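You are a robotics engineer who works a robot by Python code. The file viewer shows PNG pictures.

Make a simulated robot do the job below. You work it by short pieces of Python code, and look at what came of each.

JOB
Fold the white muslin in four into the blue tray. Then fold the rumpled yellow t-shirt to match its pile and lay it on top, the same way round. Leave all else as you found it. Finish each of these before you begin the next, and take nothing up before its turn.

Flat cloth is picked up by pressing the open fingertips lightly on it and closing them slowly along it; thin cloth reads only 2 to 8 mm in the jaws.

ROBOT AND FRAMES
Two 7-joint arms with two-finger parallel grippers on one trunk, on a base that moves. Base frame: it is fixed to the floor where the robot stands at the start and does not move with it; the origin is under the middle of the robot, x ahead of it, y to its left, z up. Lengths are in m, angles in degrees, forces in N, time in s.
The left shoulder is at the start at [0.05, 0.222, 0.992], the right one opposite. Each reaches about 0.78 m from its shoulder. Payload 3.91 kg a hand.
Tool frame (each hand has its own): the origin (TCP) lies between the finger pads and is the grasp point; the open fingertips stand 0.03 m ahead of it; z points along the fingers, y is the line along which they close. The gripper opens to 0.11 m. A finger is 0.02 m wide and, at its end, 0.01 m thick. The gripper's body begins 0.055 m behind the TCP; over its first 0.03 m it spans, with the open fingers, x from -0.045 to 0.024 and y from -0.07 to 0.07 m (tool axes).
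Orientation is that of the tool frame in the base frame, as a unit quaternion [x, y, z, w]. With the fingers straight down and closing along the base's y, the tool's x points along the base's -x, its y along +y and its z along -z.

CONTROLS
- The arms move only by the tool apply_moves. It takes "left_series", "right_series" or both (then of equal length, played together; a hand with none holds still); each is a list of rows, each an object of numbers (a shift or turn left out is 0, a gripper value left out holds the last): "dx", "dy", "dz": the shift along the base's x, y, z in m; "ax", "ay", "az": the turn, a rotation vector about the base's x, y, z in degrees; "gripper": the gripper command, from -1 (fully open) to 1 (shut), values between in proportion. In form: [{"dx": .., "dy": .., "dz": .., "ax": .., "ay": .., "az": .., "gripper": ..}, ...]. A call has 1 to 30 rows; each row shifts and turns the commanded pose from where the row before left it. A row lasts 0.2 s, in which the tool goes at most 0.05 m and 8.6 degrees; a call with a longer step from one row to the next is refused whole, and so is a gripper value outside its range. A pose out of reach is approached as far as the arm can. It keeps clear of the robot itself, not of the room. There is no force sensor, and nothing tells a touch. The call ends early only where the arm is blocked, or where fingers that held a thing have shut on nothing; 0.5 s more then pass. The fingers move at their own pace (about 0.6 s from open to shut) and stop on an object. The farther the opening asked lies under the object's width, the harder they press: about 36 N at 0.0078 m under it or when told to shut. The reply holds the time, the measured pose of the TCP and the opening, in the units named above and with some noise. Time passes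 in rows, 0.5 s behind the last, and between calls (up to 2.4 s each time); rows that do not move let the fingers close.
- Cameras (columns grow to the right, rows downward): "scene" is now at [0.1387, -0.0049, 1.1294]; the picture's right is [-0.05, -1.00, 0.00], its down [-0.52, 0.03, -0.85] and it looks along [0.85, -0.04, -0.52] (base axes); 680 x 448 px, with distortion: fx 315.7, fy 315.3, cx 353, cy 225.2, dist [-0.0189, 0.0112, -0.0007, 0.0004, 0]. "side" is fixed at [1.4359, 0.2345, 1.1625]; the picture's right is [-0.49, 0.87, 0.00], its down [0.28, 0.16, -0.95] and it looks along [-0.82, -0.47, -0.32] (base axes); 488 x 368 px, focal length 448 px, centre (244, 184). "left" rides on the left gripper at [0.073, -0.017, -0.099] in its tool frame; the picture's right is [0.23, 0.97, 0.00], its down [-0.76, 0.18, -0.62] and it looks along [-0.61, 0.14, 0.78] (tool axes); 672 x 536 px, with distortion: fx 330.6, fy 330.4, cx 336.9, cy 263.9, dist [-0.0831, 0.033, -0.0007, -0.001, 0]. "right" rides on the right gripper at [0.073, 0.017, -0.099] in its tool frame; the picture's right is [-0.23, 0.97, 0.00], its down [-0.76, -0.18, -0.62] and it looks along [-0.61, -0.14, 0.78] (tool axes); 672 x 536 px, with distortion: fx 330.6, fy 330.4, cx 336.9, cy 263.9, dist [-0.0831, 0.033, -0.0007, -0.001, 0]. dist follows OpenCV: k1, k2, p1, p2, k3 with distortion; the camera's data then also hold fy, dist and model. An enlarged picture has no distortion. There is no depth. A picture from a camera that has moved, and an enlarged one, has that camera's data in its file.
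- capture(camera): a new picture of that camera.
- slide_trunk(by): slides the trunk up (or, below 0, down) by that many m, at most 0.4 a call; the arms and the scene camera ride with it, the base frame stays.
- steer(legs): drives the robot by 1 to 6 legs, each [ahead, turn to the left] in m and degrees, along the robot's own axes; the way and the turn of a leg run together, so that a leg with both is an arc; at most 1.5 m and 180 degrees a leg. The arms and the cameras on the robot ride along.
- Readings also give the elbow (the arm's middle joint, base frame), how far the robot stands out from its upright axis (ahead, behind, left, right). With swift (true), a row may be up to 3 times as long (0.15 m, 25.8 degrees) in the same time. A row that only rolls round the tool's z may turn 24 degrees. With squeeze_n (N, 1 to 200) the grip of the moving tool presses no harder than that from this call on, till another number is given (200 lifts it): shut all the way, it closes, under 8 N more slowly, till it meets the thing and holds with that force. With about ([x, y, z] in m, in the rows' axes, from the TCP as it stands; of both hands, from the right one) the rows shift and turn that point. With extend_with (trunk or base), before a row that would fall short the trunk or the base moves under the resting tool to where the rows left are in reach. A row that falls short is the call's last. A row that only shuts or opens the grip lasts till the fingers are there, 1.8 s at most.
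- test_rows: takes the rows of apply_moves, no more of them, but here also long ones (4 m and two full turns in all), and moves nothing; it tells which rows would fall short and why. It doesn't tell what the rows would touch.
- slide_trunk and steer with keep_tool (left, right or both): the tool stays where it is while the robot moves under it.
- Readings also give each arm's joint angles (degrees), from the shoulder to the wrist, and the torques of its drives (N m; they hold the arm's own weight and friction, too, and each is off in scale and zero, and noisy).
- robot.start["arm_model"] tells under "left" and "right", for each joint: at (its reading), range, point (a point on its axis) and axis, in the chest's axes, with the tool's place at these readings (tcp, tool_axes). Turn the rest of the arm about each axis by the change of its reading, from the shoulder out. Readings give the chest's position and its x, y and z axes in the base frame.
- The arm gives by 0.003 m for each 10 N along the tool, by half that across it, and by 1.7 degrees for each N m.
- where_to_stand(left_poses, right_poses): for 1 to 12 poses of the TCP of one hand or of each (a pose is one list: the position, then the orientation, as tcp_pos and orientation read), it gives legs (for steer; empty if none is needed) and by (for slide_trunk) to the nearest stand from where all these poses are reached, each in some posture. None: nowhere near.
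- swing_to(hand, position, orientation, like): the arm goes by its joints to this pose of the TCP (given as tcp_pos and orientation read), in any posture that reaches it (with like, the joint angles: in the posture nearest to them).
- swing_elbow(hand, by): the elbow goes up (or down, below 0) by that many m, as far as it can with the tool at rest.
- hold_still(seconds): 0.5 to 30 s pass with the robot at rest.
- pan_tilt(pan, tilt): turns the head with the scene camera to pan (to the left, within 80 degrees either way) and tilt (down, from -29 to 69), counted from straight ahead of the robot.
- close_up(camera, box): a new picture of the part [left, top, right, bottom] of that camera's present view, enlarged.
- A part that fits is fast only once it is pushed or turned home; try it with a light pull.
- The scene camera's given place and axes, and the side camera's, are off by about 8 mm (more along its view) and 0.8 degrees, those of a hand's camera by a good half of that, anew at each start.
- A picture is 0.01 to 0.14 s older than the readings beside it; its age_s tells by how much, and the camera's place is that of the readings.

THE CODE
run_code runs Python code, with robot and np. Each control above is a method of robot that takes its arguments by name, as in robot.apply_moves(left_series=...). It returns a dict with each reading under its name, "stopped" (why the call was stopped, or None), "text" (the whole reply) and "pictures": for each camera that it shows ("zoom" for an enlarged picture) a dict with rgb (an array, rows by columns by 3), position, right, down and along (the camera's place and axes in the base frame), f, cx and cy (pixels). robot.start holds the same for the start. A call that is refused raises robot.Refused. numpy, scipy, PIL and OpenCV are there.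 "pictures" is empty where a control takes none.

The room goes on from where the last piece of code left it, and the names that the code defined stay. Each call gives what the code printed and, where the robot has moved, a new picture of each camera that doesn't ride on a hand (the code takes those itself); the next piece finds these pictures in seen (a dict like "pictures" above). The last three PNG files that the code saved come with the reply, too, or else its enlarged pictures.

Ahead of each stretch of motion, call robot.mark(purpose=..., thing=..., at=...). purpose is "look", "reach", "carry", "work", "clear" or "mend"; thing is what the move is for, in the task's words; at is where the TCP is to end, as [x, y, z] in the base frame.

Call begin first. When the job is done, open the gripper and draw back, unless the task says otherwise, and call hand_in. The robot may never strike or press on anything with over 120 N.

Request:
begin()

```text
The code runs in /workdir/runs/start0.
t: 0.0
left_tcp_pos: [0.4615, 0.1445, 0.9504]
left_orientation: [0.0, 1.0, -0.001, 0.0]
left_finger_gap: 0.1101
left_joint angles: [113.1, 33.7, -94.6, 89.4, 109.2, -98.4, 56.4]
left_joint torques: [8.93, -0.05, 4.89, -2.13, 0.29, -0.02, 0.11]
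left_elbow: [0.289, 0.371, 1.092]
right_tcp_pos: [0.32, -0.1202, 1.0379]
right_orientation: [0.003, 1.0, 0.001, -0.003]
right_finger_gap: 0.1101
right_joint angles: [137.4, 37.1, -97.5, 108.8, -47.2, 98.2, -107.3]
right_joint torques: [8.8, -1.19, 4.0, -3.55, -0.02, -0.05, 0.1]
right_elbow: [0.221, -0.386, 1.173]
trunk travel left (down, up): [-0.234, 0.249]
robot x, y, heading: [0.0003, -0.0012, -0.2]
stands out: [0.51, 0.29, 0.44, 0.45]
chest position: [-0.0, 0.0, 0.9918]
chest axes: [[1.0, 0.0, 0.0], [0.0, 1.0, 0.0], [0.0, 0.0, 1.0]]
head pan, tilt: [-2.9, 31.3]
at 0 s; pictures: scene, side
```

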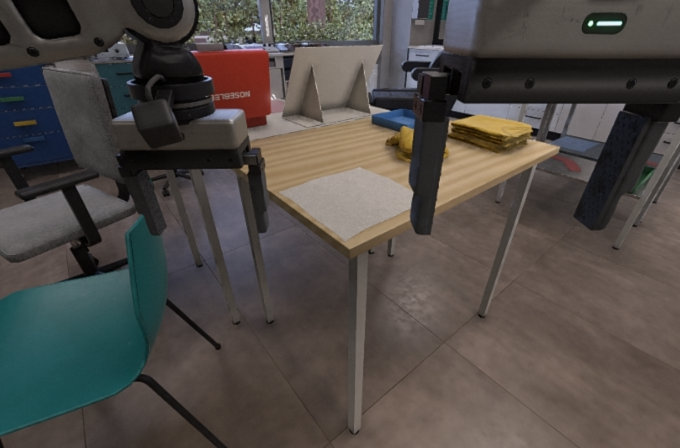

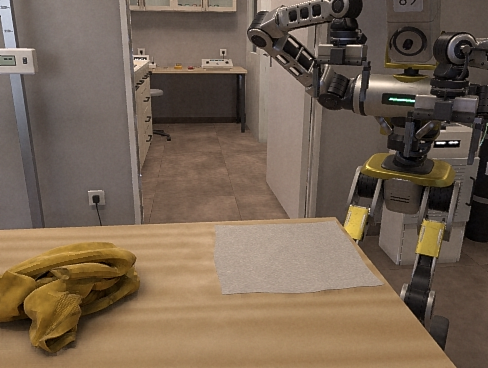

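```python
import json, os
print(robot.start.keys())
for k,v in robot.start.items():
    if k not in ('pictures','text'): print(k, v)
for k,p in robot.start['pictures'].items():
    print(k,{a:b for a,b in p.items() if a!='rgb'})
from PIL import Image
def save(p,name,scale=1):
    im=Image.fromarray(np.asarray(p['rgb']).astype(np.uint8))
    if scale!=1: im=im.resize((int(im.width*scale),int(im.height*scale)),Image.LANCZOS)
    im.save(name)
r=robot.close_up(camera='scene',box=[240,80,580,300])
print(r['pictures'].keys())
print({a:b for a,b in r['pictures']['zoom'].items() if a!='rgb'})
save(r['pictures']['zoom'],'a.png')
r=robot.capture(camera='left'); save(r['pictures']['left'],'b.png')
r=robot.capture(camera='right'); save(r['pictures']['right'],'c.png')
```

```text
dict_keys(['stopped', 'text', 't', 'left_tcp_pos', 'left_orientation', 'left_finger_gap', 'left_joint angles', 'left_joint torques', 'left_elbow', 'right_tcp_pos', 'right_orientation', 'right_finger_gap', 'right_joint angles', 'right_joint torques', 'right_elbow', 'trunk travel left (down, up)', 'robot x, y, heading', 'stands out', 'chest position', 'chest axes', 'head pan, tilt', 'pictures', 'arm_model'])
stopped None
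t 0.0
left_tcp_pos [0.4615, 0.1445, 0.9504]
left_orientation [0.0, 1.0, -0.001, 0.0]
left_finger_gap 0.1101
left_joint angles [113.1, 33.7, -94.6, 89.4, 109.2, -98.4, 56.4]
left_joint torques [8.93, -0.05, 4.89, -2.13, 0.29, -0.02, 0.11]
left_elbow [0.289, 0.371, 1.092]
right_tcp_pos [0.32, -0.1202, 1.0379]
right_orientation [0.003, 1.0, 0.001, -0.003]
right_finger_gap 0.1101
right_joint angles [137.4, 37.1, -97.5, 108.8, -47.2, 98.2, -107.3]
right_joint torques [8.8, -1.19, 4.0, -3.55, -0.02, -0.05, 0.1]
right_elbow [0.221, -0.386, 1.173]
trunk travel left (down, up) [-0.234, 0.249]
robot x, y, heading [0.0003, -0.0012, -0.2]
stands out [0.51, 0.29, 0.44, 0.45]
chest position [-0.0, 0.0, 0.9918]
chest axes [[1.0, 0.0, 0.0], [0.0, 1.0, 0.0], [0.0, 0.0, 1.0]]
head pan, tilt [-2.9, 31.3]
arm_model {'left': {'at': [113.12, 33.67, -94.63, 89.41, 109.24, -98.36, 56.4], 'range': [[-66.0, 170.0], [-23.0, 147.0], [-147.0, 147.0], [2.0, 144.0], [-164.0, 164.0], [-115.0, 115.0], [-172.0, 172.0]], 'point': [[0.05, 0.1578, 0.0], [0.05, 0.2222, 0.0], [0.1183, 0.2717, 0.0292], [0.2886, 0.3706, 0.1001], [0.3543, 0.306, 0.1201], [0.4615, 0.1446, 0.1487], [0.4615, 0.1446, 0.0937]], 'axis': [[0.0, -1.0, 0.0], [-0.3927, 0.0, 0.9197], [-0.7654, -0.5544, -0.3268], [0.3502, 0.0672, -0.9343], [-0.5477, 0.8238, -0.146], [-0.8328, -0.5536, 0.0007], [0.0002, 0.0009, 1.0]], 'slides': [False, False, False, False, False, False, False], 'tcp': [0.4615, 0.1445, -0.0413], 'tool_axes': [[-1.0, -0.0002, 0.0002], [-0.0002, 1.0, -0.0009], [-0.0002, -0.0009, -1.0]]}, 'right': {'at': [137.36, 37.07, -97.54, 108.82, -47.23, 98.2, -107.34], 'range': [[-66.0, 170.0], [-23.0, 147.0], [-147.0, 147.0], [2.0, 144.0], [-164.0, 164.0], [-115.0, 115.0], [-172.0, 172.0]], 'point': [[0.05, -0.1578, 0.0], [0.05, -0.2222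, 0.0], [0.0983, -0.2761, 0.0524], [0.2209, -0.3858, 0.1817], [0.262, -0.3052, 0.2082], [0.3208, -0.1205, 0.2361], [0.3206, -0.1204, 0.1811]], 'axis': [[0.0, -1.0, 0.0], [0.7356, 0.0, -0.6774], [0.5405, -0.6027, 0.587], [-0.6757, 0.1047, 0.7297], [0.3001, 0.9432, 0.1426], [-0.9531, 0.3026, 0.0046], [-0.0044, 0.0014, -1.0]], 'slides': [False, False, False, False, False, False, False], 'tcp': [0.32, -0.1202, 0.0461], 'tool_axes': [[-1.0, 0.0047, 0.0044], [0.0047, 1.0, 0.0014], [-0.0044, 0.0014, -1.0]]}}
scene {'position': array([ 0.1387, -0.0049,  1.1294]), 'right': array([-0.0498, -0.9988,  0.    ]), 'down': array([-0.5191,  0.0259, -0.8543]), 'along': array([ 0.8532, -0.0426, -0.5198]), 'f': 315.7, 'cx': 353.0, 'cy': 225.2, 'fy': 315.3, 'dist': array([-0.0189,  0.0112, -0.0007,  0.0004,  0.    ]), 'model': 'radial', 'age_s': 0.044}
right {'position': array([ 0.2476, -0.1034,  1.1372]), 'right': array([2.313e-01, 9.729e-01, 4.000e-04]), 'down': array([ 0.7631, -0.1818,  0.6202]), 'along': array([ 0.6035, -0.1432, -0.7844]), 'f': 330.6, 'cx': 336.9, 'cy': 263.9, 'fy': 330.4, 'dist': array([-0.0831,  0.033 , -0.0007, -0.001 ,  0.    ]), 'model': 'radial', 'age_s': 0.038}
left {'position': array([0.3882, 0.1269, 1.0491]), 'right': array([-2.280e-01,  9.737e-01, -7.000e-04]), 'down': array([0.761 , 0.1787, 0.6237]), 'along': array([ 0.6074,  0.1415, -0.7817]), 'f': 330.6, 'cx': 336.9, 'cy': 263.9, 'fy': 330.4, 'dist': array([-0.0831,  0.033 , -0.0007, -0.001 ,  0.    ]), 'model': 'radial', 'age_s': 0.042}
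side {'position': array([1.4359, 0.2345, 1.1625]), 'right': array([-0.493,  0.87 ,  0.   ]), 'down': array([ 0.2764,  0.1567, -0.9482]), 'along': array([-0.8249, -0.4675, -0.3177]), 'f': 448.2, 'cx': 244.0, 'cy': 184.0, 'age_s': 0.054}
dict_keys(['zoom'])
{'position': array([ 0.1387, -0.0049,  1.1294]), 'right': array([-0.0498, -0.9988,  0.    ]), 'down': array([-0.5191,  0.0259, -0.8543]), 'along': array([ 0.8532, -0.0426, -0.5198]), 'f': 627.6, 'cx': 225.7, 'cy': 294.7, 'age_s': 0.044}
at 0 s; pictures: a.png, b.png, c.png
```

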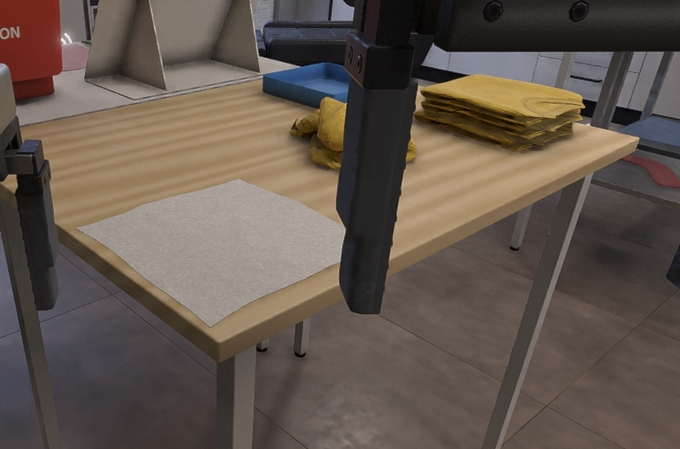

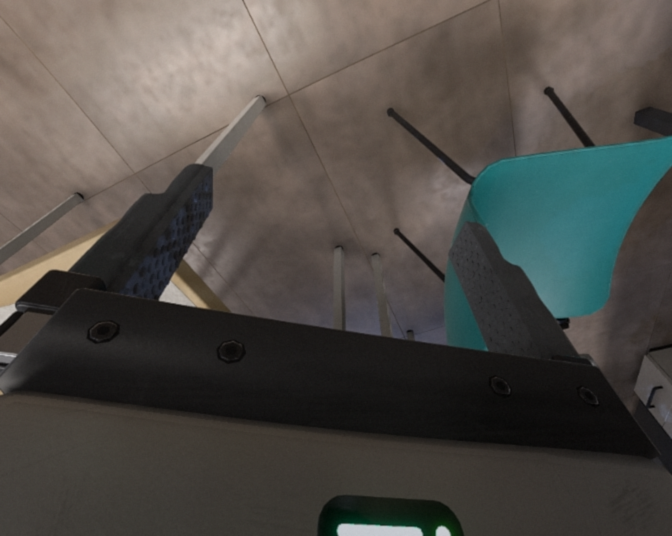

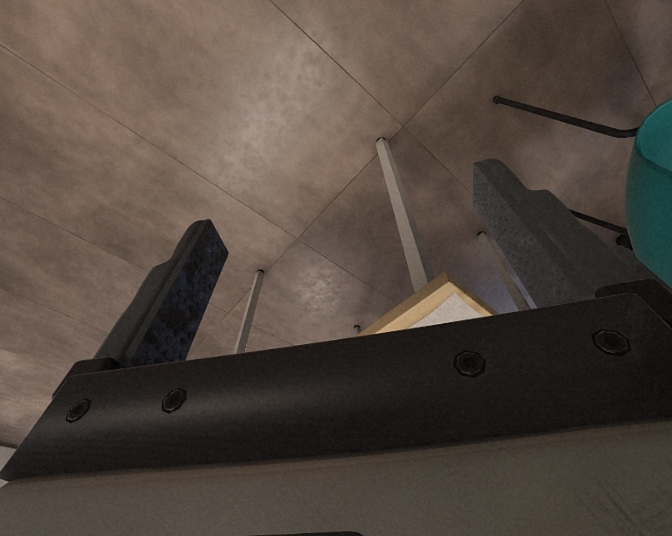

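```python
import cv2
def ray(p,u,v):
    if 'dist' in p and p.get('dist') is not None:
        K=np.array([[p['f'],0,p['cx']],[0,p.get('fy',p['f']),p['cy']],[0,0,1.]])
        xy=cv2.undistortPoints(np.array([[[u,v]]],float),K,np.array(p['dist'],float))[0,0]
    else:
        xy=[(u-p['cx'])/p['f'],(v-p['cy'])/p.get('fy',p['f'])]
    d=np.array(p['along'])+xy[0]*np.array(p['right'])+xy[1]*np.array(p['down'])
    return np.array(p['position']),d/np.linalg.norm(d)
def onz(p,u,v,z):
    o,d=ray(p,u,v); return o+d*(z-o[2])/d[2]
def tri(*rs):
    A=np.zeros((3,3));b=np.zeros(3)
    for o,d in rs:
        M=np.eye(3)-np.outer(d,d);A+=M;b+=M@o
    x=np.linalg.solve(A,b)
    return x,[float(np.linalg.norm(np.cross(x-o,d))) for o,d in rs]
def proj(p,X):
    X=np.atleast_2d(X)-np.array(p['position'])
    c=np.stack([X@np.array(p['right']),X@np.array(p['down']),X@np.array(p['along'])],1)
    x=c[:,0]/c[:,2];y=c[:,1]/c[:,2]
    if p.get('dist') is not None:
        k1,k2,p1,p2,k3=p['dist'];r2=x*x+y*y;f=1+k1*r2+k2*r2*r2+k3*r2**3
        x,y=x*f+2*p1*x*y+p2*(r2+2*x*x),y*f+p1*(r2+2*y*y)+2*p2*x*y
    return np.stack([x*p['f']+p['cx'],y*p.get('fy',p['f'])+p['cy']],1)
np.set_printoptions(precision=4,suppress=True)
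Z=robot.close_up(camera='scene',box=[240,80,580,300])['pictures']['zoom']
S=robot.start['pictures']['side']
for a,b in [((211,327),(335,222)),((79,229),(382,285)),((240,180),(222,293)),((218,343),(337,218))]:
    print(tri(ray(Z,*a),ray(S,*b)))
SC=robot.start['pictures']['scene']
print('legs',onz(SC,354,431,0),onz(SC,482,316,0),onz(SC,269,322,0),onz(SC,236,323,0),onz(SC,391,255,0),onz(SC,218,347,0))
r=robot.close_up(camera='side',box=[200,190,400,320]); save(r['pictures']['zoom'],'a.png')
r=robot.close_up(camera='side',box=[0,220,170,368]); save(r['pictures']['zoom'],'b.png')
r=robot.close_up(camera='scene',box=[430,95,570,175]); save(r['pictures']['zoom'],'c.png')
```

```text
(array([ 0.6198, -0.016 ,  0.802 ]), [0.0007596727752904597, 0.0007596727752905092])
(array([0.8252, 0.1302, 0.8083]), [0.005337330389501034, 0.005337330389501066])
(array([ 0.967 , -0.0667,  0.8117]), [0.0006392272319826067, 0.0006392272319823772])
(array([ 0.5951, -0.0208,  0.801 ]), [3.7789762340247976e-05, 3.778976234028679e-05])
legs [ 0.673  -0.0347  0.    ] [ 1.1438 -0.6599  0.    ] [1.1577 0.3299 0.    ] [1.1586 0.4799 0.    ] [ 1.6395 -0.3066  0.    ] [1.0305 0.5217 0.    ]
at 0 s; pictures: a.png, b.png, c.png
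```

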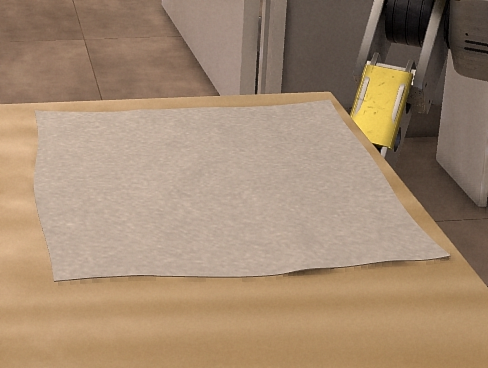

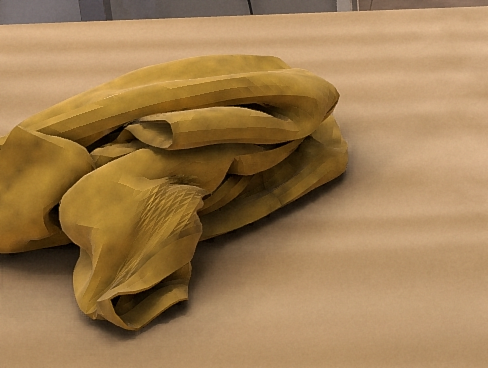

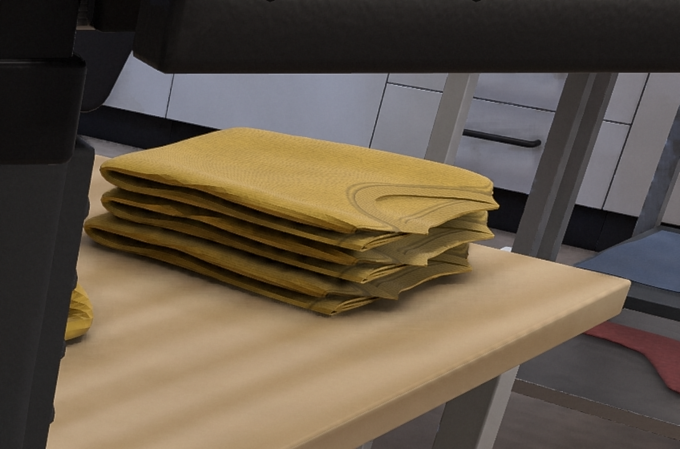

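```python
zt=0.803
for n,uv in dict(c0=(218,343),cR=(638,137),cL_far=(0,170),mus_near=(211,327),mus_left=(79,229),mus_far=(240,180),edgeL=(57,227),back1=(140,103),back2=(260,77),shirt=(350,160),pile_near=(515,151),pile_left=(418,120),pile_right=(572,134),tray_l=(263,93),tray_n=(320,108)).items():
    print(n,onz(Z,*uv,zt))
for n,uv in dict(c0=(337,218),e1=(0,230),e2=(456,368),m1=(216,225),m2=(335,222),m3=(382,285),m4=(222,293),sh1=(140,290),sh2=(45,352),sh3=(0,322)).items():
    print('side',n,onz(S,*uv,zt))
print(robot.start['text'])
```

```text
c0 [ 0.5924 -0.0207  0.803 ]
cR [ 1.1559 -0.7593  0.803 ]
cL_far [1.0471 0.2855 0.803 ]
mus_near [ 0.6179 -0.0152  0.803 ]
mus_left [0.8358 0.1378 0.803 ]
mus_far [ 0.9886 -0.0678  0.803 ]
edgeL [0.8429 0.1654 0.803 ]
back1 [1.423  0.1034 0.803 ]
back2 [ 1.644 -0.16   0.803]
shirt [ 1.0649 -0.2435  0.803 ]
pile_near [ 1.0943 -0.5173  0.803 ]
pile_left [ 1.2758 -0.4168  0.803 ]
pile_right [ 1.1781 -0.6558  0.803 ]
tray_l [ 1.4923 -0.1517  0.803 ]
tray_n [ 1.3675 -0.2511  0.803 ]
side c0 [ 0.5997 -0.0193  0.803 ]
side e1 [ 0.9784 -0.5668  0.803 ]
side e2 [0.9556 0.2387 0.803 ]
side m1 [ 0.7525 -0.2166  0.803 ]
side m2 [ 0.6217 -0.0162  0.803 ]
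side m3 [0.8173 0.1233 0.803 ]
side m4 [ 0.955 -0.075  0.803]
side sh1 [ 1.008  -0.1849  0.803 ]
side sh2 [ 1.1676 -0.1901  0.803 ]
side sh3 [ 1.1579 -0.292   0.803 ]
t: 0.0
left_tcp_pos: [0.4615, 0.1445, 0.9504]
left_orientation: [0.0, 1.0, -0.001, 0.0]
left_finger_gap: 0.1101
left_joint angles: [113.1, 33.7, -94.6, 89.4, 109.2, -98.4, 56.4]
left_joint torques: [8.93, -0.05, 4.89, -2.13, 0.29, -0.02, 0.11]
left_elbow: [0.289, 0.371, 1.092]
right_tcp_pos: [0.32, -0.1202, 1.0379]
right_orientation: [0.003, 1.0, 0.001, -0.003]
right_finger_gap: 0.1101
right_joint angles: [137.4, 37.1, -97.5, 108.8, -47.2, 98.2, -107.3]
right_joint torques: [8.8, -1.19, 4.0, -3.55, -0.02, -0.05, 0.1]
right_elbow: [0.221, -0.386, 1.173]
trunk travel left (down, up): [-0.234, 0.249]
robot x, y, heading: [0.0003, -0.0012, -0.2]
stands out: [0.51, 0.29, 0.44, 0.45]
chest position: [-0.0, 0.0, 0.9918]
chest axes: [[1.0, 0.0, 0.0], [0.0, 1.0, 0.0], [0.0, 0.0, 1.0]]
head pan, tilt: [-2.9, 31.3]
at 0 s; pictures: none, as the robot has not moved
```

```python
r=robot.close_up(camera='side',box=[270,120,488,368]); save(r['pictures']['zoom'],'a.png',1.6)
r=robot.capture(camera='side'); save(r['pictures']['side'],'b.png',2)
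r=robot.capture(camera='scene'); save(r['pictures']['scene'],'c.png',1.6)
for uv in [(385,255),(415,267),(460,262),(300,218),(268,185),(140,175)]:
    print(uv,onz(S,*uv,0))
print([m for m in dir(robot) if not m.startswith('_')])
```

```text
(385, 255) [-0.8901 -0.1853  0.    ]
(415, 267) [-0.8307 -0.0166  0.    ]
(460, 262) [-1.007  0.184  0.   ]
(300, 218) [-1.1465 -0.8005  0.    ]
(268, 185) [-1.6563 -1.2942  0.    ]
(140, 175) [-1.3513 -2.3832  0.    ]
['Refused', 'start']
at 0 s; pictures: a.png, b.png, c.png
```

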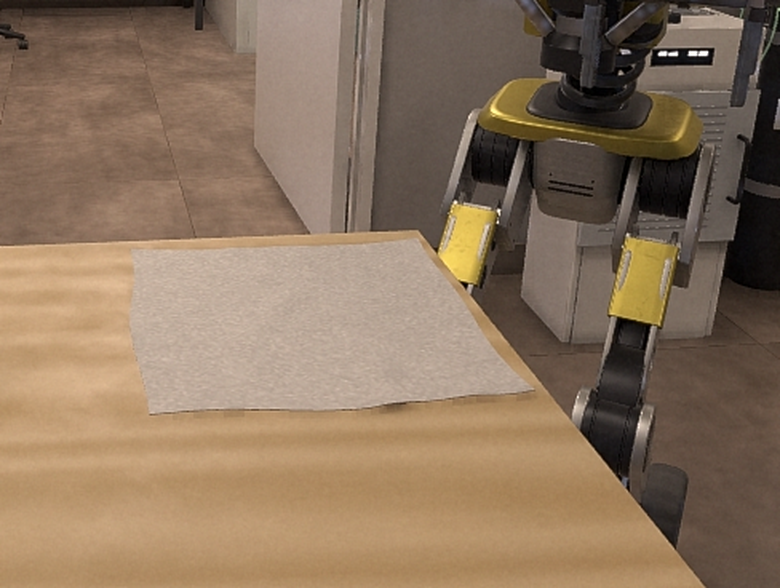

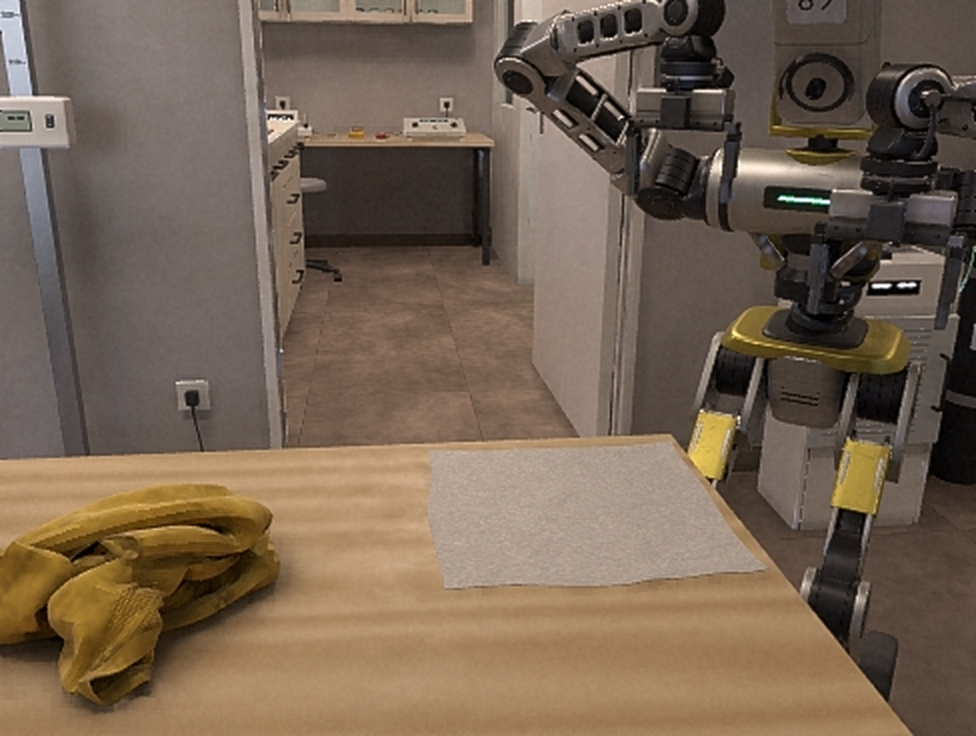

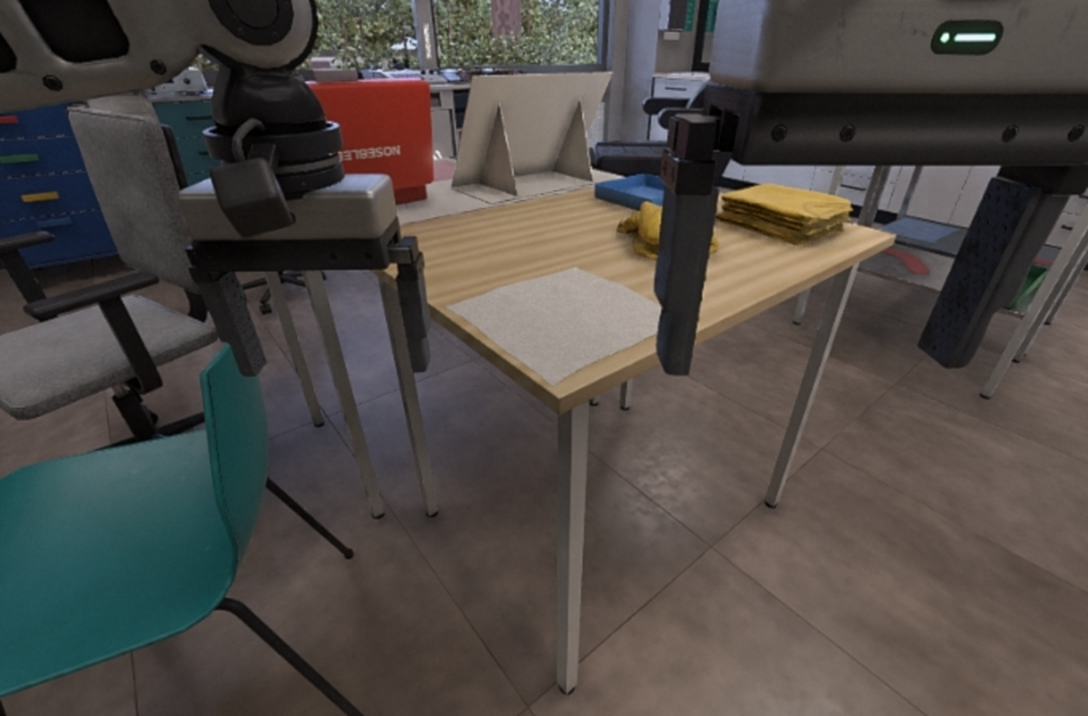

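```python
for z in [0.6,0.7,0.75,0.8,0.99]: print(z,proj(S,[0,0,z])*2)
for z in [0.70,0.72]:
  for uv in [(724,345),(742,310),(900,325),(908,355),(890,373),(800,358)]:
    print(z,uv,onz(S,uv[0]/2,uv[1]/2,z))
print('wheel',[onz(S,875/2,635/2,z) for z in (0.15,0.2,0.25)])
from scipy.spatial.transform import Rotation as Rot
from scipy.optimize import least_squares
AM=robot.start['arm_model']
def fk(h,q,full=False):
    m=AM[h];R=np.eye(3);t=np.zeros(3);pts=[]
    for i in range(7):
        a=np.array(m['axis'][i],float);a/=np.linalg.norm(a);p=np.array(m['point'][i])
        pts.append(R@p+t)
        Ri=Rot.from_rotvec(a*np.radians(q[i]-m['at'][i])).as_matrix()
        t=R@(p-Ri@p)+t;R=R@Ri
    P=R@np.array(m['tcp'])+t;T=R@np.array(m['tool_axes']).T
    return (P,T,pts) if full else (P,T)
def ik(h,P,T,q0=None,w=0.0005):
    m=AM[h];lo=np.array(m['range'])[:,0]+2;hi=np.array(m['range'])[:,1]-2
    q0=np.clip(np.array(m['at'] if q0 is None else q0,float),lo+.1,hi-.1)
    def f(q):
        p,t=fk(h,q)
        return np.r_[(p-P)*10,Rot.from_matrix(t@T.T).as_rotvec(),w*np.radians(q-q0)]
    s=least_squares(f,q0,bounds=(lo,hi),x_scale=50,max_nfev=80)
    e=f(s.x);return s.x,np.linalg.norm(e[:3])/10,np.degrees(np.linalg.norm(e[3:6]))
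p,t,pts=fk('left',AM['left']['at'],True)
print(np.linalg.norm(pts[3]-pts[1]),np.linalg.norm(pts[5]-pts[3]),np.linalg.norm(p-pts[5]))
p,t,pts=fk('left',[90,0,-90,2,0,0,0],True);print(p,np.linalg.norm(pts[5]-pts[1]))
```

```text
0.6 [[794.6802 428.7011]]
0.7 [[801.4415 371.0565]]
0.75 [[804.9351 341.2704]]
0.8 [[808.5076 310.8128]]
0.99 [[822.8502 188.5318]]
0.7 (724, 345) [-0.0804 -0.1478  0.7   ]
0.7 (742, 310) [-0.3367 -0.1825  0.7   ]
0.7 (900, 325) [-0.3731  0.1068  0.7   ]
0.7 (908, 355) [-0.1769  0.1399  0.7   ]
0.7 (890, 373) [-0.0597  0.125   0.7   ]
0.7 (800, 358) [-0.0694 -0.0161  0.7   ]
0.72 (724, 345) [-0.0148 -0.1312  0.72  ]
0.72 (742, 310) [-0.26   -0.1645  0.72  ]
0.72 (900, 325) [-0.2949  0.1123  0.72  ]
0.72 (908, 355) [-0.1071  0.144   0.72  ]
0.72 (890, 373) [0.005  0.1297 0.72  ]
0.72 (800, 358) [-0.0043 -0.0053  0.72  ]
wheel [array([-0.176 ,  0.1582,  0.15  ]), array([-0.0964,  0.162 ,  0.2   ]), array([-0.0168,  0.1657,  0.25  ])]
0.29828263442580766 0.28867346604771277 0.19000002631578766
[ 0.826   0.2055 -0.    ] 0.5862031612796725
at 0 s; pictures: none, as the robot has not moved
```

```python
RP=robot.start['pictures']['right']
for uv in [(0,0),(336,0),(0,260),(0,430),(671,0)]: print(uv,onz(RP,*uv,0))
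th=np.radians(36.6); O=np.array([0.596,-0.02,0])
def setframe(th_,O_):
    global th,O,eU,eV,RT
    th=th_;O=np.array(O_,float)
    eU=np.array([np.cos(th),np.sin(th),0]);eV=np.array([-np.sin(th),np.cos(th),0]);RT=np.stack([eU,eV,[0,0,1]],1)
setframe(th,O)
def T2B(p): return O+np.asarray(p,float)@RT.T
def B2T(p): return (np.asarray(p,float)-O)@RT
def simlegs(x,y,h,legs):
    h=np.radians(h)
    for a,t in legs:
        t=np.radians(t)
        for i in range(100):
            x+=a/100*np.cos(h+t/200);y+=a/100*np.sin(h+t/200);h+=t/100
        print(B2T([x,y,0]),np.degrees(h-th),(x,y))
legs=[[0.13,-53.2],[0.46,0],[0.33,90]]
simlegs(0.0003,-0.0012,-0.2,legs)
```

```text
(0, 0) [ 0.0073 -0.998   0.    ]
(336, 0) [ 0.2197 -0.0982  0.    ]
(0, 260) [ 0.7457 -1.8024  0.    ]
(0, 430) [ 2.1439 -3.2999  0.    ]
(671, 0) [0.4332 0.8037 0.    ]
[-0.4109  0.2582  0.    ] -90.0 (np.float64(0.11221293865461643), np.float64(-0.05773129313596303))
[-0.4109 -0.2018  0.    ] -90.0 (np.float64(0.38647638113880006), np.float64(-0.4270273317238759))
[-0.2008 -0.4119  0.    ] 7.63333123551244e-14 (np.float64(0.6803965502965968), np.float64(-0.4704296861974382))
at 0 s; pictures: none, as the robot has not moved
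```

```python
def show(r):
    for k in ['stopped','t','left_tcp_pos','left_orientation','left_finger_gap','right_tcp_pos','right_orientation','right_finger_gap','robot x, y, heading','chest position']:
        print(k,r.get(k))
robot.mark(purpose='reach',thing='white muslin',at=list(map(float,T2B([0.26,-0.27,1.10]))))
r=robot.slide_trunk(by=0.15)
r=robot.steer(legs=[[0.13,-53.2],[0.45,0],[0.33,90]])
show(r)
r=robot.pan_tilt(pan=0,tilt=48)
print(r['text'])
last=r
```

```text
stopped None
t 11.4
left_tcp_pos [0.9458, -0.0646, 1.1006]
left_orientation [-0.318, 0.948, -0.001, 0.0]
left_finger_gap 0.1101
right_tcp_pos [0.9925, -0.3613, 1.1877]
right_orientation [-0.316, 0.949, 0.0, -0.003]
right_finger_gap 0.1101
robot x, y, heading [0.6638, -0.4586, 37.2]
chest position [0.6649, -0.4584, 1.142]
t: 12.6
left_tcp_pos: [0.946, -0.0643, 1.1005]
left_orientation: [-0.319, 0.948, -0.001, 0.0]
left_finger_gap: 0.1101
left_joint angles: [112.9, 33.7, -94.4, 89.4, 109.1, -98.5, 56.4]
left_joint torques: [8.48, -0.06, 4.87, -1.71, 0.27, 0.02, 0.11]
left_elbow: [0.672, 0.012, 1.241]
right_tcp_pos: [0.9929, -0.3609, 1.1876]
right_orientation: [-0.316, 0.949, 0.0, -0.002]
right_finger_gap: 0.1101
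right_joint angles: [137.3, 37.1, -97.5, 108.9, -47.3, 98.2, -107.3]
right_joint torques: [8.76, -1.55, 4.18, -3.6, -0.01, -0.03, 0.09]
right_elbow: [1.074, -0.632, 1.323]
trunk travel left (down, up): [-0.384, 0.098]
robot x, y, heading: [0.6639, -0.4585, 37.2]
stands out: [0.51, 0.29, 0.43, 0.45]
chest position: [0.6652, -0.4581, 1.142]
chest axes: [[0.7972, 0.6038, 0.0], [-0.6038, 0.7972, 0.0], [0.0, 0.0, 1.0]]
head pan, tilt: [0.1, 48.0]
at 13 s; pictures: scene, side
```

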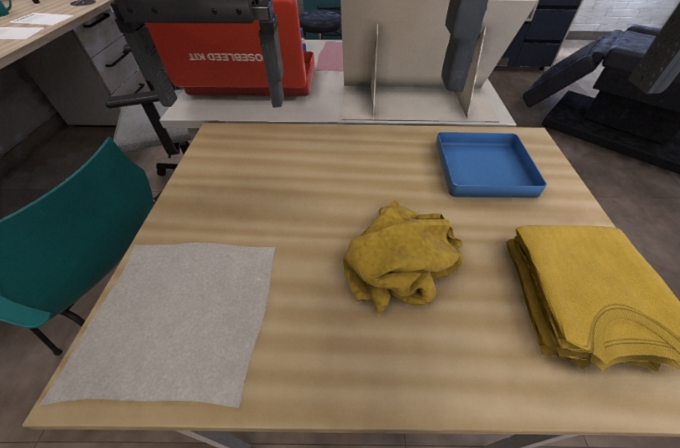

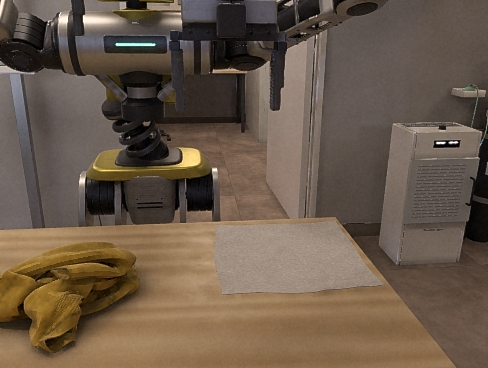

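```python
SC=seen['scene'];SC1=SC
print({a:b for a,b in SC.items() if a!='rgb'})
for n,uv in dict(c0=(24,424),cfl=(202,124),cfr=(543,128),front=(679,433),redge=(612,225),m_nl=(42,404),m_nr=(239,406),m_fr=(275,248),m_fl=(133,244)).items():
    print(n,B2T(onz(SC,*uv,zt)))
for a,b in [((24,424),(337,218)),((42,404),(335,222)),((239,406),(216,225)),((275,248),(222,293)),((133,244),(382,285))]:
    x,e=tri(ray(SC,*a),ray(S,*b));print(B2T(x),e)
ZP=robot.close_up(camera='scene',box=[480,210,680,385])['pictures']['zoom'];save(ZP,'a.png',1.5)
ZS=robot.close_up(camera='scene',box=[320,185,490,325])['pictures']['zoom'];save(ZS,'b.png',1.5)
ZM=robot.close_up(camera='scene',box=[10,225,300,440])['pictures']['zoom'];save(ZM,'c.png',1.5)
```

```text
{'position': array([ 0.7654, -0.3821,  1.2526]), 'right': array([ 0.605 , -0.7962,  0.    ]), 'down': array([-0.5918, -0.4497, -0.6689]), 'along': array([ 0.5326,  0.4047, -0.7433]), 'f': 315.7, 'cx': 353.0, 'cy': 225.2, 'fy': 315.3, 'dist': array([-0.0189,  0.0112, -0.0007,  0.0004,  0.    ]), 'model': 'radial', 'age_s': 0.052}
c0 [-0.0084  0.0125  0.803 ]
cfl [0.6896 0.0265 0.803 ]
cfr [ 0.6795 -0.8906  0.803 ]
front [-0.0086 -0.7833  0.803 ]
redge [ 0.3303 -0.8869  0.803 ]
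m_nl [0.0131 0.0057 0.803 ]
m_nr [ 0.0137 -0.2458  0.803 ]
m_fr [ 0.2678 -0.2474  0.803 ]
m_fl [0.2736 0.015  0.803 ]
[-0.0086  0.0066  0.8014] [0.0054310695275614366, 0.005431069527561486]
[ 0.0123 -0.0034  0.8029] [0.006905059021651894, 0.006905059021652053]
[ 0.0131 -0.2492  0.8058] [0.002340263774640554, 0.0023402637746406424]
[ 0.2627 -0.2542  0.809 ] [0.0047044475215901205, 0.004704447521590067]
[ 0.2622 -0.0077  0.8105] [0.011843598048351871, 0.011843598048351838]
at 13 s; pictures: a.png, b.png, c.png
```

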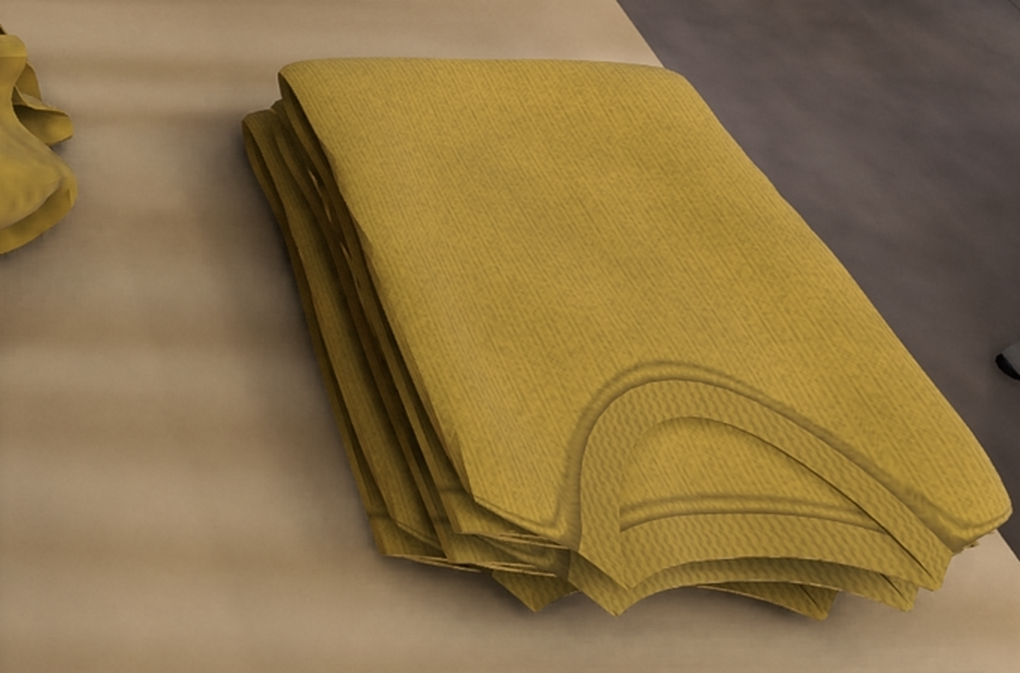

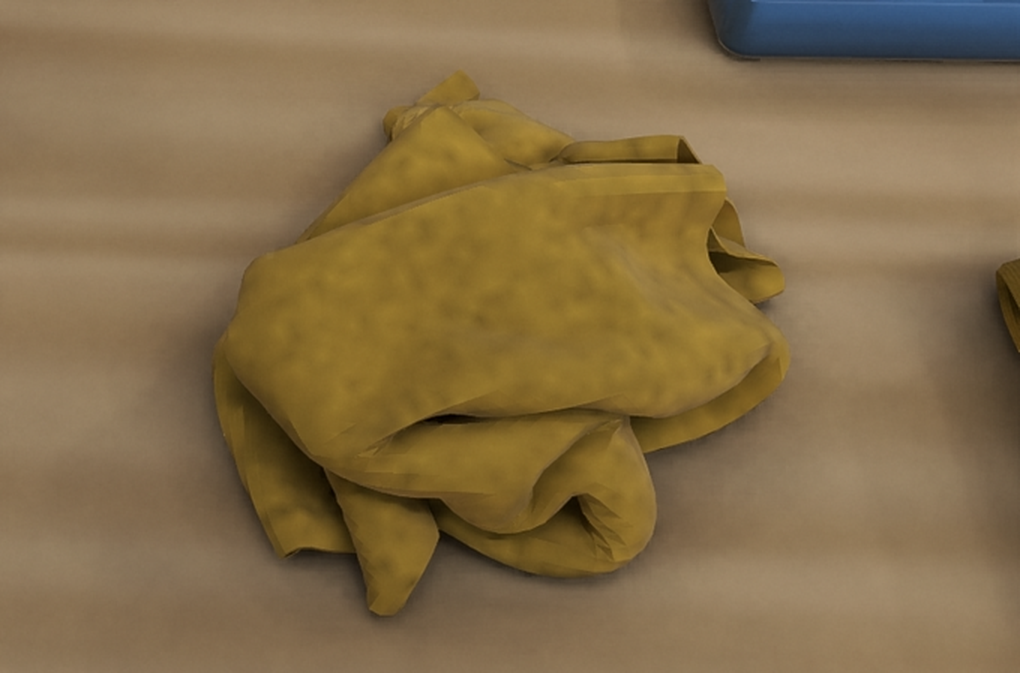

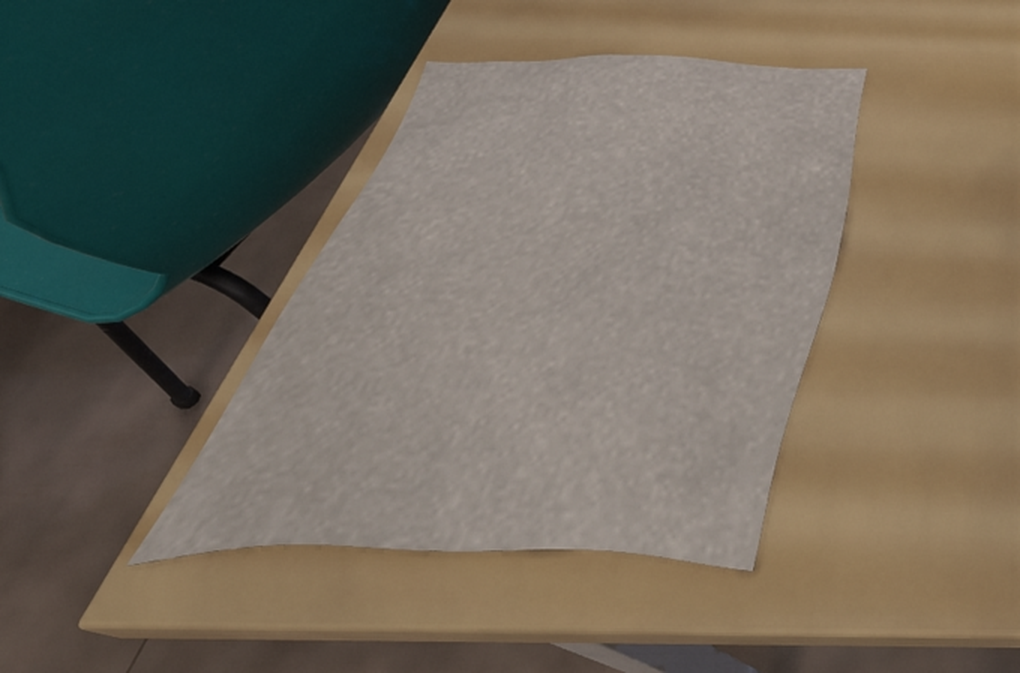

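```python
from scipy.spatial.transform import Slerp
def Rt(yaw=180,tilt=0,tdir=0):
    """tool orientation in base frame. yaw: direction of tool x (camera side) in table frame when vertical; tilt: fingers lean toward table direction tdir"""
    a=np.radians(yaw);x=np.array([np.cos(a),np.sin(a),0]);z=np.array([0,0,-1.]);y=np.cross(z,x)
    R=np.stack([x,y,z],1)
    d=np.array([np.cos(np.radians(tdir)),np.sin(np.radians(tdir)),0])
    ax=np.cross(z,d)
    R=Rot.from_rotvec(ax*np.radians(tilt)).as_matrix()@R
    return RT@R
def tip2tcp(tipT,R): return T2B(tipT)-0.03*R[:,2]
def gcmd(w): return float(np.clip(1-2*w/0.11,-1,1))
CMD={}
def sync(r,hands=('left','right')):
    for h in hands:
        g=CMD.get(h,{}).get('w',0.11)
        CMD[h]=dict(p=np.array(r[h+'_tcp_pos'],float),R=Rot.from_quat(r[h+'_orientation']).as_matrix(),w=g)
def tipof(r,h):
    R=Rot.from_quat(r[h+'_orientation']).as_matrix()
    return B2T(np.array(r[h+'_tcp_pos'])+0.03*R[:,2])
def cmdtip(h): return B2T(CMD[h]['p']+0.03*CMD[h]['R'][:,2])
def seg(start,tip,R,w,n,ease=True):
    """list of (tip,R,w) from start=(tip,R,w)"""
    t0,R0,w0=start;out=[]
    R=R0 if R is None else R;w=w0 if w is None else w;tip=t0 if tip is None else np.array(tip,float)
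    sl=Slerp([0,1],Rot.from_matrix([R0,R]))
    for i in range(1,n+1):
        s=i/n
        if ease: s=0.5*s+0.5*(1-np.cos(np.pi*s))/2
        s=min(s,1.0)
        out.append((t0+(tip-t0)*s,sl(s).as_matrix(),w0+(w-w0)*s))
    return out
def cur(h): return (cmdtip(h),CMD[h]['R'],CMD[h]['w'])
def path(h,*wps):
    st=cur(h);out=[]
    for wp in wps:
        o=seg(st,*wp);out+=o;st=o[-1]
    return out
def rows(h,pl):
    p,R=CMD[h]['p'],CMD[h]['R'];out=[]
    for t,R1,w in pl:
        p1=tip2tcp(t,R1);d=p1-p;a=np.degrees(Rot.from_matrix(R1@R.T).as_rotvec())
        out.append(dict(dx=float(d[0]),dy=float(d[1]),dz=float(d[2]),ax=float(a[0]),ay=float(a[1]),az=float(a[2]),gripper=gcmd(w)))
        p,R=p1,R1
    return out
def mk(L,Rr):
    kw={}
    if L: kw['left_series']=rows('left',L)
    if Rr: kw['right_series']=rows('right',Rr)
    return kw
def test(L=None,R=None):
    kw=mk(L,R)
    for k,v in kw.items():
        print(k,len(v),'max step',max(np.linalg.norm([x['dx'],x['dy'],x['dz']]) for x in v).round(4),max(np.linalg.norm([x['ax'],x['ay'],x['az']]) for x in v).round(2))
    r=robot.test_rows(**kw);print(r['text']);return r
LOG=[]
def status(r):
    print('t',r['t'],'stopped',r['stopped'])
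    for h in ('left','right'):
        R=Rot.from_quat(r[h+'_orientation']).as_matrix()
        print(h,'tip',tipof(r,h),'err',((tipof(r,h)-cmdtip(h))*1000).round(1),'ang',round(np.degrees(Rot.from_matrix(R@CMD[h]['R'].T).magnitude()),2),'gap',r[h+'_finger_gap'],'q',r[h+'_joint angles'],'tau',r[h+'_joint torques'])
def go(L=None,R=None,quiet=False,**extra):
    global last
    n=len(L or R)
    for i in range(0,n,30):
        l=L[i:i+30] if L else None;rr=R[i:i+30] if R else None
        r=robot.apply_moves(**mk(l,rr),**extra)
        for h,pl in (('left',l),('right',rr)):
            if pl: CMD[h]=dict(p=tip2tcp(pl[-1][0],pl[-1][1]),R=pl[-1][1],w=pl[-1][2])
        last=r;LOG.append(r)
        if r['stopped']:
            print('STOPPED',r['stopped']);print(r['text']);status(r);sync(r);return r
    if not quiet: status(r)
    return r
sync(last)
print(B2T([0.6639,-0.4585,0]),cmdtip('left'),cmdtip('right'))
L=path('left',([0.14,-0.012,0.90],Rt(90),0.05,14))
R=path('right',([0.14,-0.228,0.90],Rt(270),0.05,14))
test(L,R)
L2=path('left',([0.14,-0.012,0.90],Rt(270),0.05,14))
R2=path('right',([0.14,-0.228,0.90],Rt(90),0.05,14))
test(L2,R2)
```

```text
[-0.2069 -0.3925  0.    ] [ 0.2546 -0.2443  1.0705] [ 0.1153 -0.5103  1.1576]
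left_series 14 max step 0.0283 8.28
right_series 14 max step 0.035 8.2
right hand would fall short: row 13, 14 (row 13: joint 7 at its end (1 is at the shoulder); short by 0.004 m and 1.0 degrees; another posture of the arm reaches the last pose; with extend_with the robot looks for a place from which the rows are in reach)
left_series 14 max step 0.0283 8.17
right_series 14 max step 0.035 8.24
every row is in reach
at 13 s; pictures: scene, side
```

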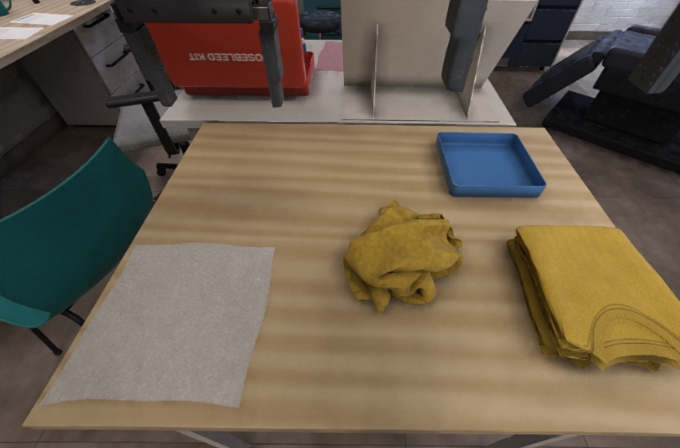

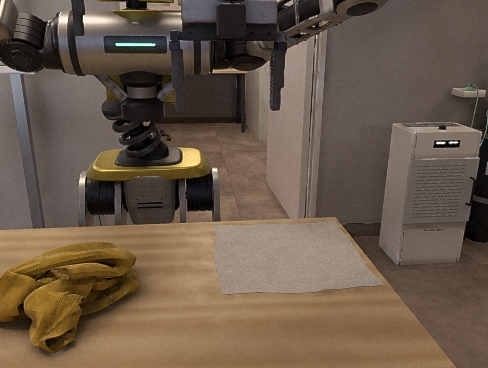

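```python
ZH=robot.close_up(camera='side',box=[65,120,235,248])['pictures']['zoom'];save(ZH,'a.png',2)
ZT=robot.close_up(camera='scene',box=[420,115,560,207])['pictures']['zoom'];save(ZT,'b.png',1.5)
for z in [0.8,0.85,0.9,0.95]:
    print(z,[ (proj(ZH,np.array([0.6639,-0.4585,z])+eU*d)[0]*2).round() for d in (-0.1,0,0.1)])
```

```text
0.8 [array([512., 346.]), array([496., 420.]), array([477., 508.])]
0.85 [array([505., 240.]), array([488., 306.]), array([468., 384.])]
0.9 [array([497., 132.]), array([480., 188.]), array([459., 255.])]
0.95 [array([490.,  19.]), array([471.,  66.]), array([449., 123.])]
at 13 s; pictures: a.png, b.png
```

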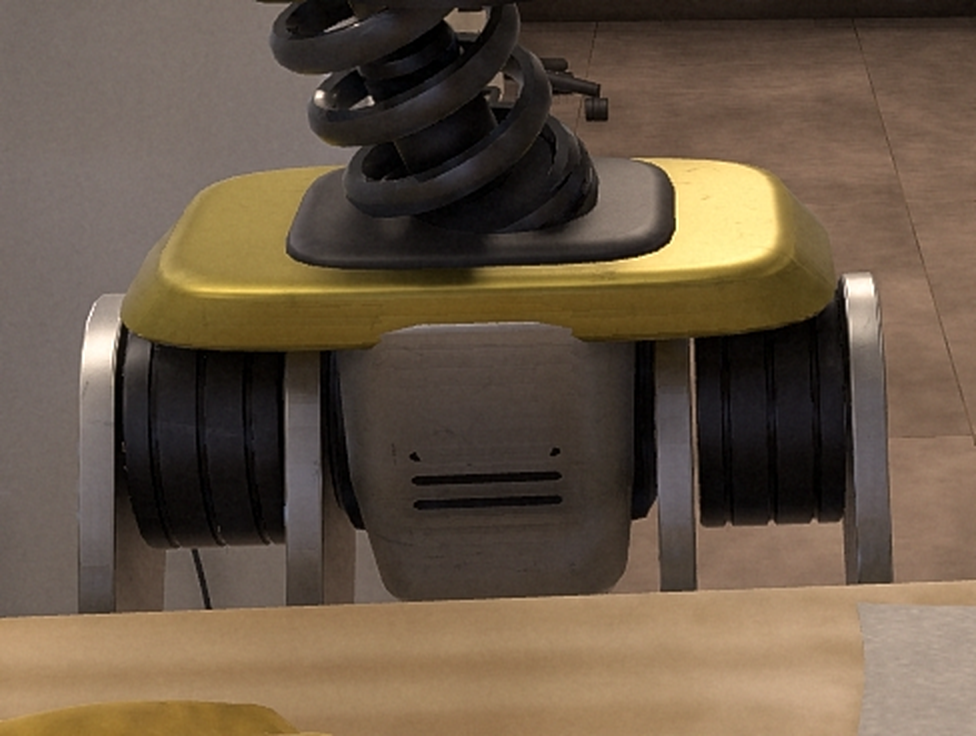

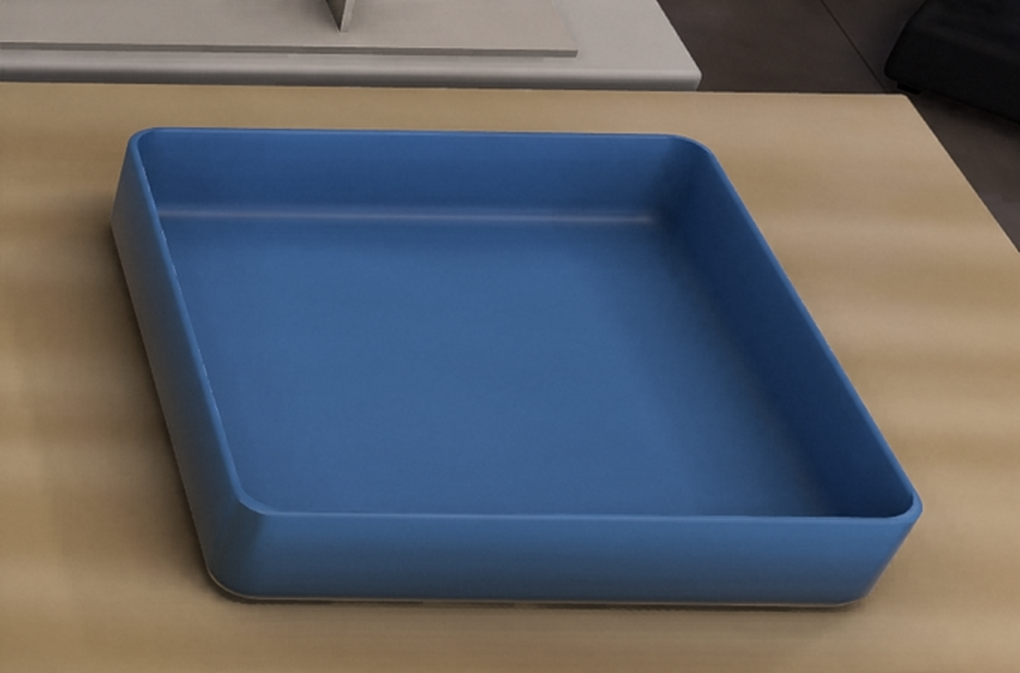

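```python
for uv in [(240,600),(850,606),(112,225)]: print('base',B2T(onz(ZT,uv[0]/1.5,uv[1]/1.5,zt)))
for z in (0.83,0.835,0.84):
  print(z,[B2T(onz(ZT,uv[0]/1.5,uv[1]/1.5,z)).round(3) for uv in [(240,513),(928,517),(700,135),(128,127)]])
robot.mark(purpose='reach',thing='white muslin',at=list(map(float,T2B([0.14,-0.228,0.93]))))
r=robot.steer(legs=[[0.045,0]]);print(r['stopped'],B2T([*r['robot x, y, heading'][:2],0]),r['robot x, y, heading'])
r=robot.pan_tilt(pan=0,tilt=56)
sync(r);last=r
SC2=r['pictures'].get('scene')
L=path('left',([0.14,-0.012,0.90],Rt(90),0.05,14))
R=path('right',([0.14,-0.228,0.90],Rt(90),0.05,14))
t=test(L,R)
if 'every row' in t['text']:
    r=go(L,R)
    PL=robot.capture(camera='left')['pictures']['left'];save(PL,'a.png',1.5)
    PR=robot.capture(camera='right')['pictures']['right'];save(PR,'b.png',1.5)
```

```text
base [ 0.4058 -0.5952  0.803 ]
base [ 0.4052 -0.77    0.803 ]
base [ 0.5942 -0.5892  0.803 ]
0.83 [array([ 0.413, -0.59 ,  0.83 ]), array([ 0.413, -0.783,  0.83 ]), array([ 0.609, -0.785,  0.83 ]), array([ 0.612, -0.592,  0.83 ])]
0.835 [array([ 0.407, -0.588,  0.835]), array([ 0.407, -0.778,  0.835]), array([ 0.601, -0.78 ,  0.835]), array([ 0.604, -0.59 ,  0.835])]
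0.84 [array([ 0.401, -0.585,  0.84 ]), array([ 0.401, -0.774,  0.84 ]), array([ 0.593, -0.776,  0.84 ]), array([ 0.596, -0.588,  0.84 ])]
None [-0.1635 -0.3921  0.    ] [0.6985, -0.4323, 37.0]
left_series 14 max step 0.0301 8.28
right_series 14 max step 0.0349 8.24
every row is in reach
t 18.2 stopped None
left tip [ 0.1395 -0.0121  0.9   ] err [-0.5 -0.1  0. ] ang 0.22 gap 0.0493 q [94.9, 93.4, -99.7, 126.9, 87.0, -86.3, -57.1] tau [3.67, -0.81, 4.58, 0.09, 0.24, -0.14, 0.18]
right tip [ 0.1399 -0.2277  0.9002] err [-0.1  0.3  0.2] ang 0.22 gap 0.0493 q [116.6, -22.2, -115.8, 84.8, -57.7, 59.8, 3.0] tau [10.42, 4.65, 4.05, -2.53, -0.04, -0.15, 0.08]
at 18 s; pictures: scene, side, a.png, b.png
```

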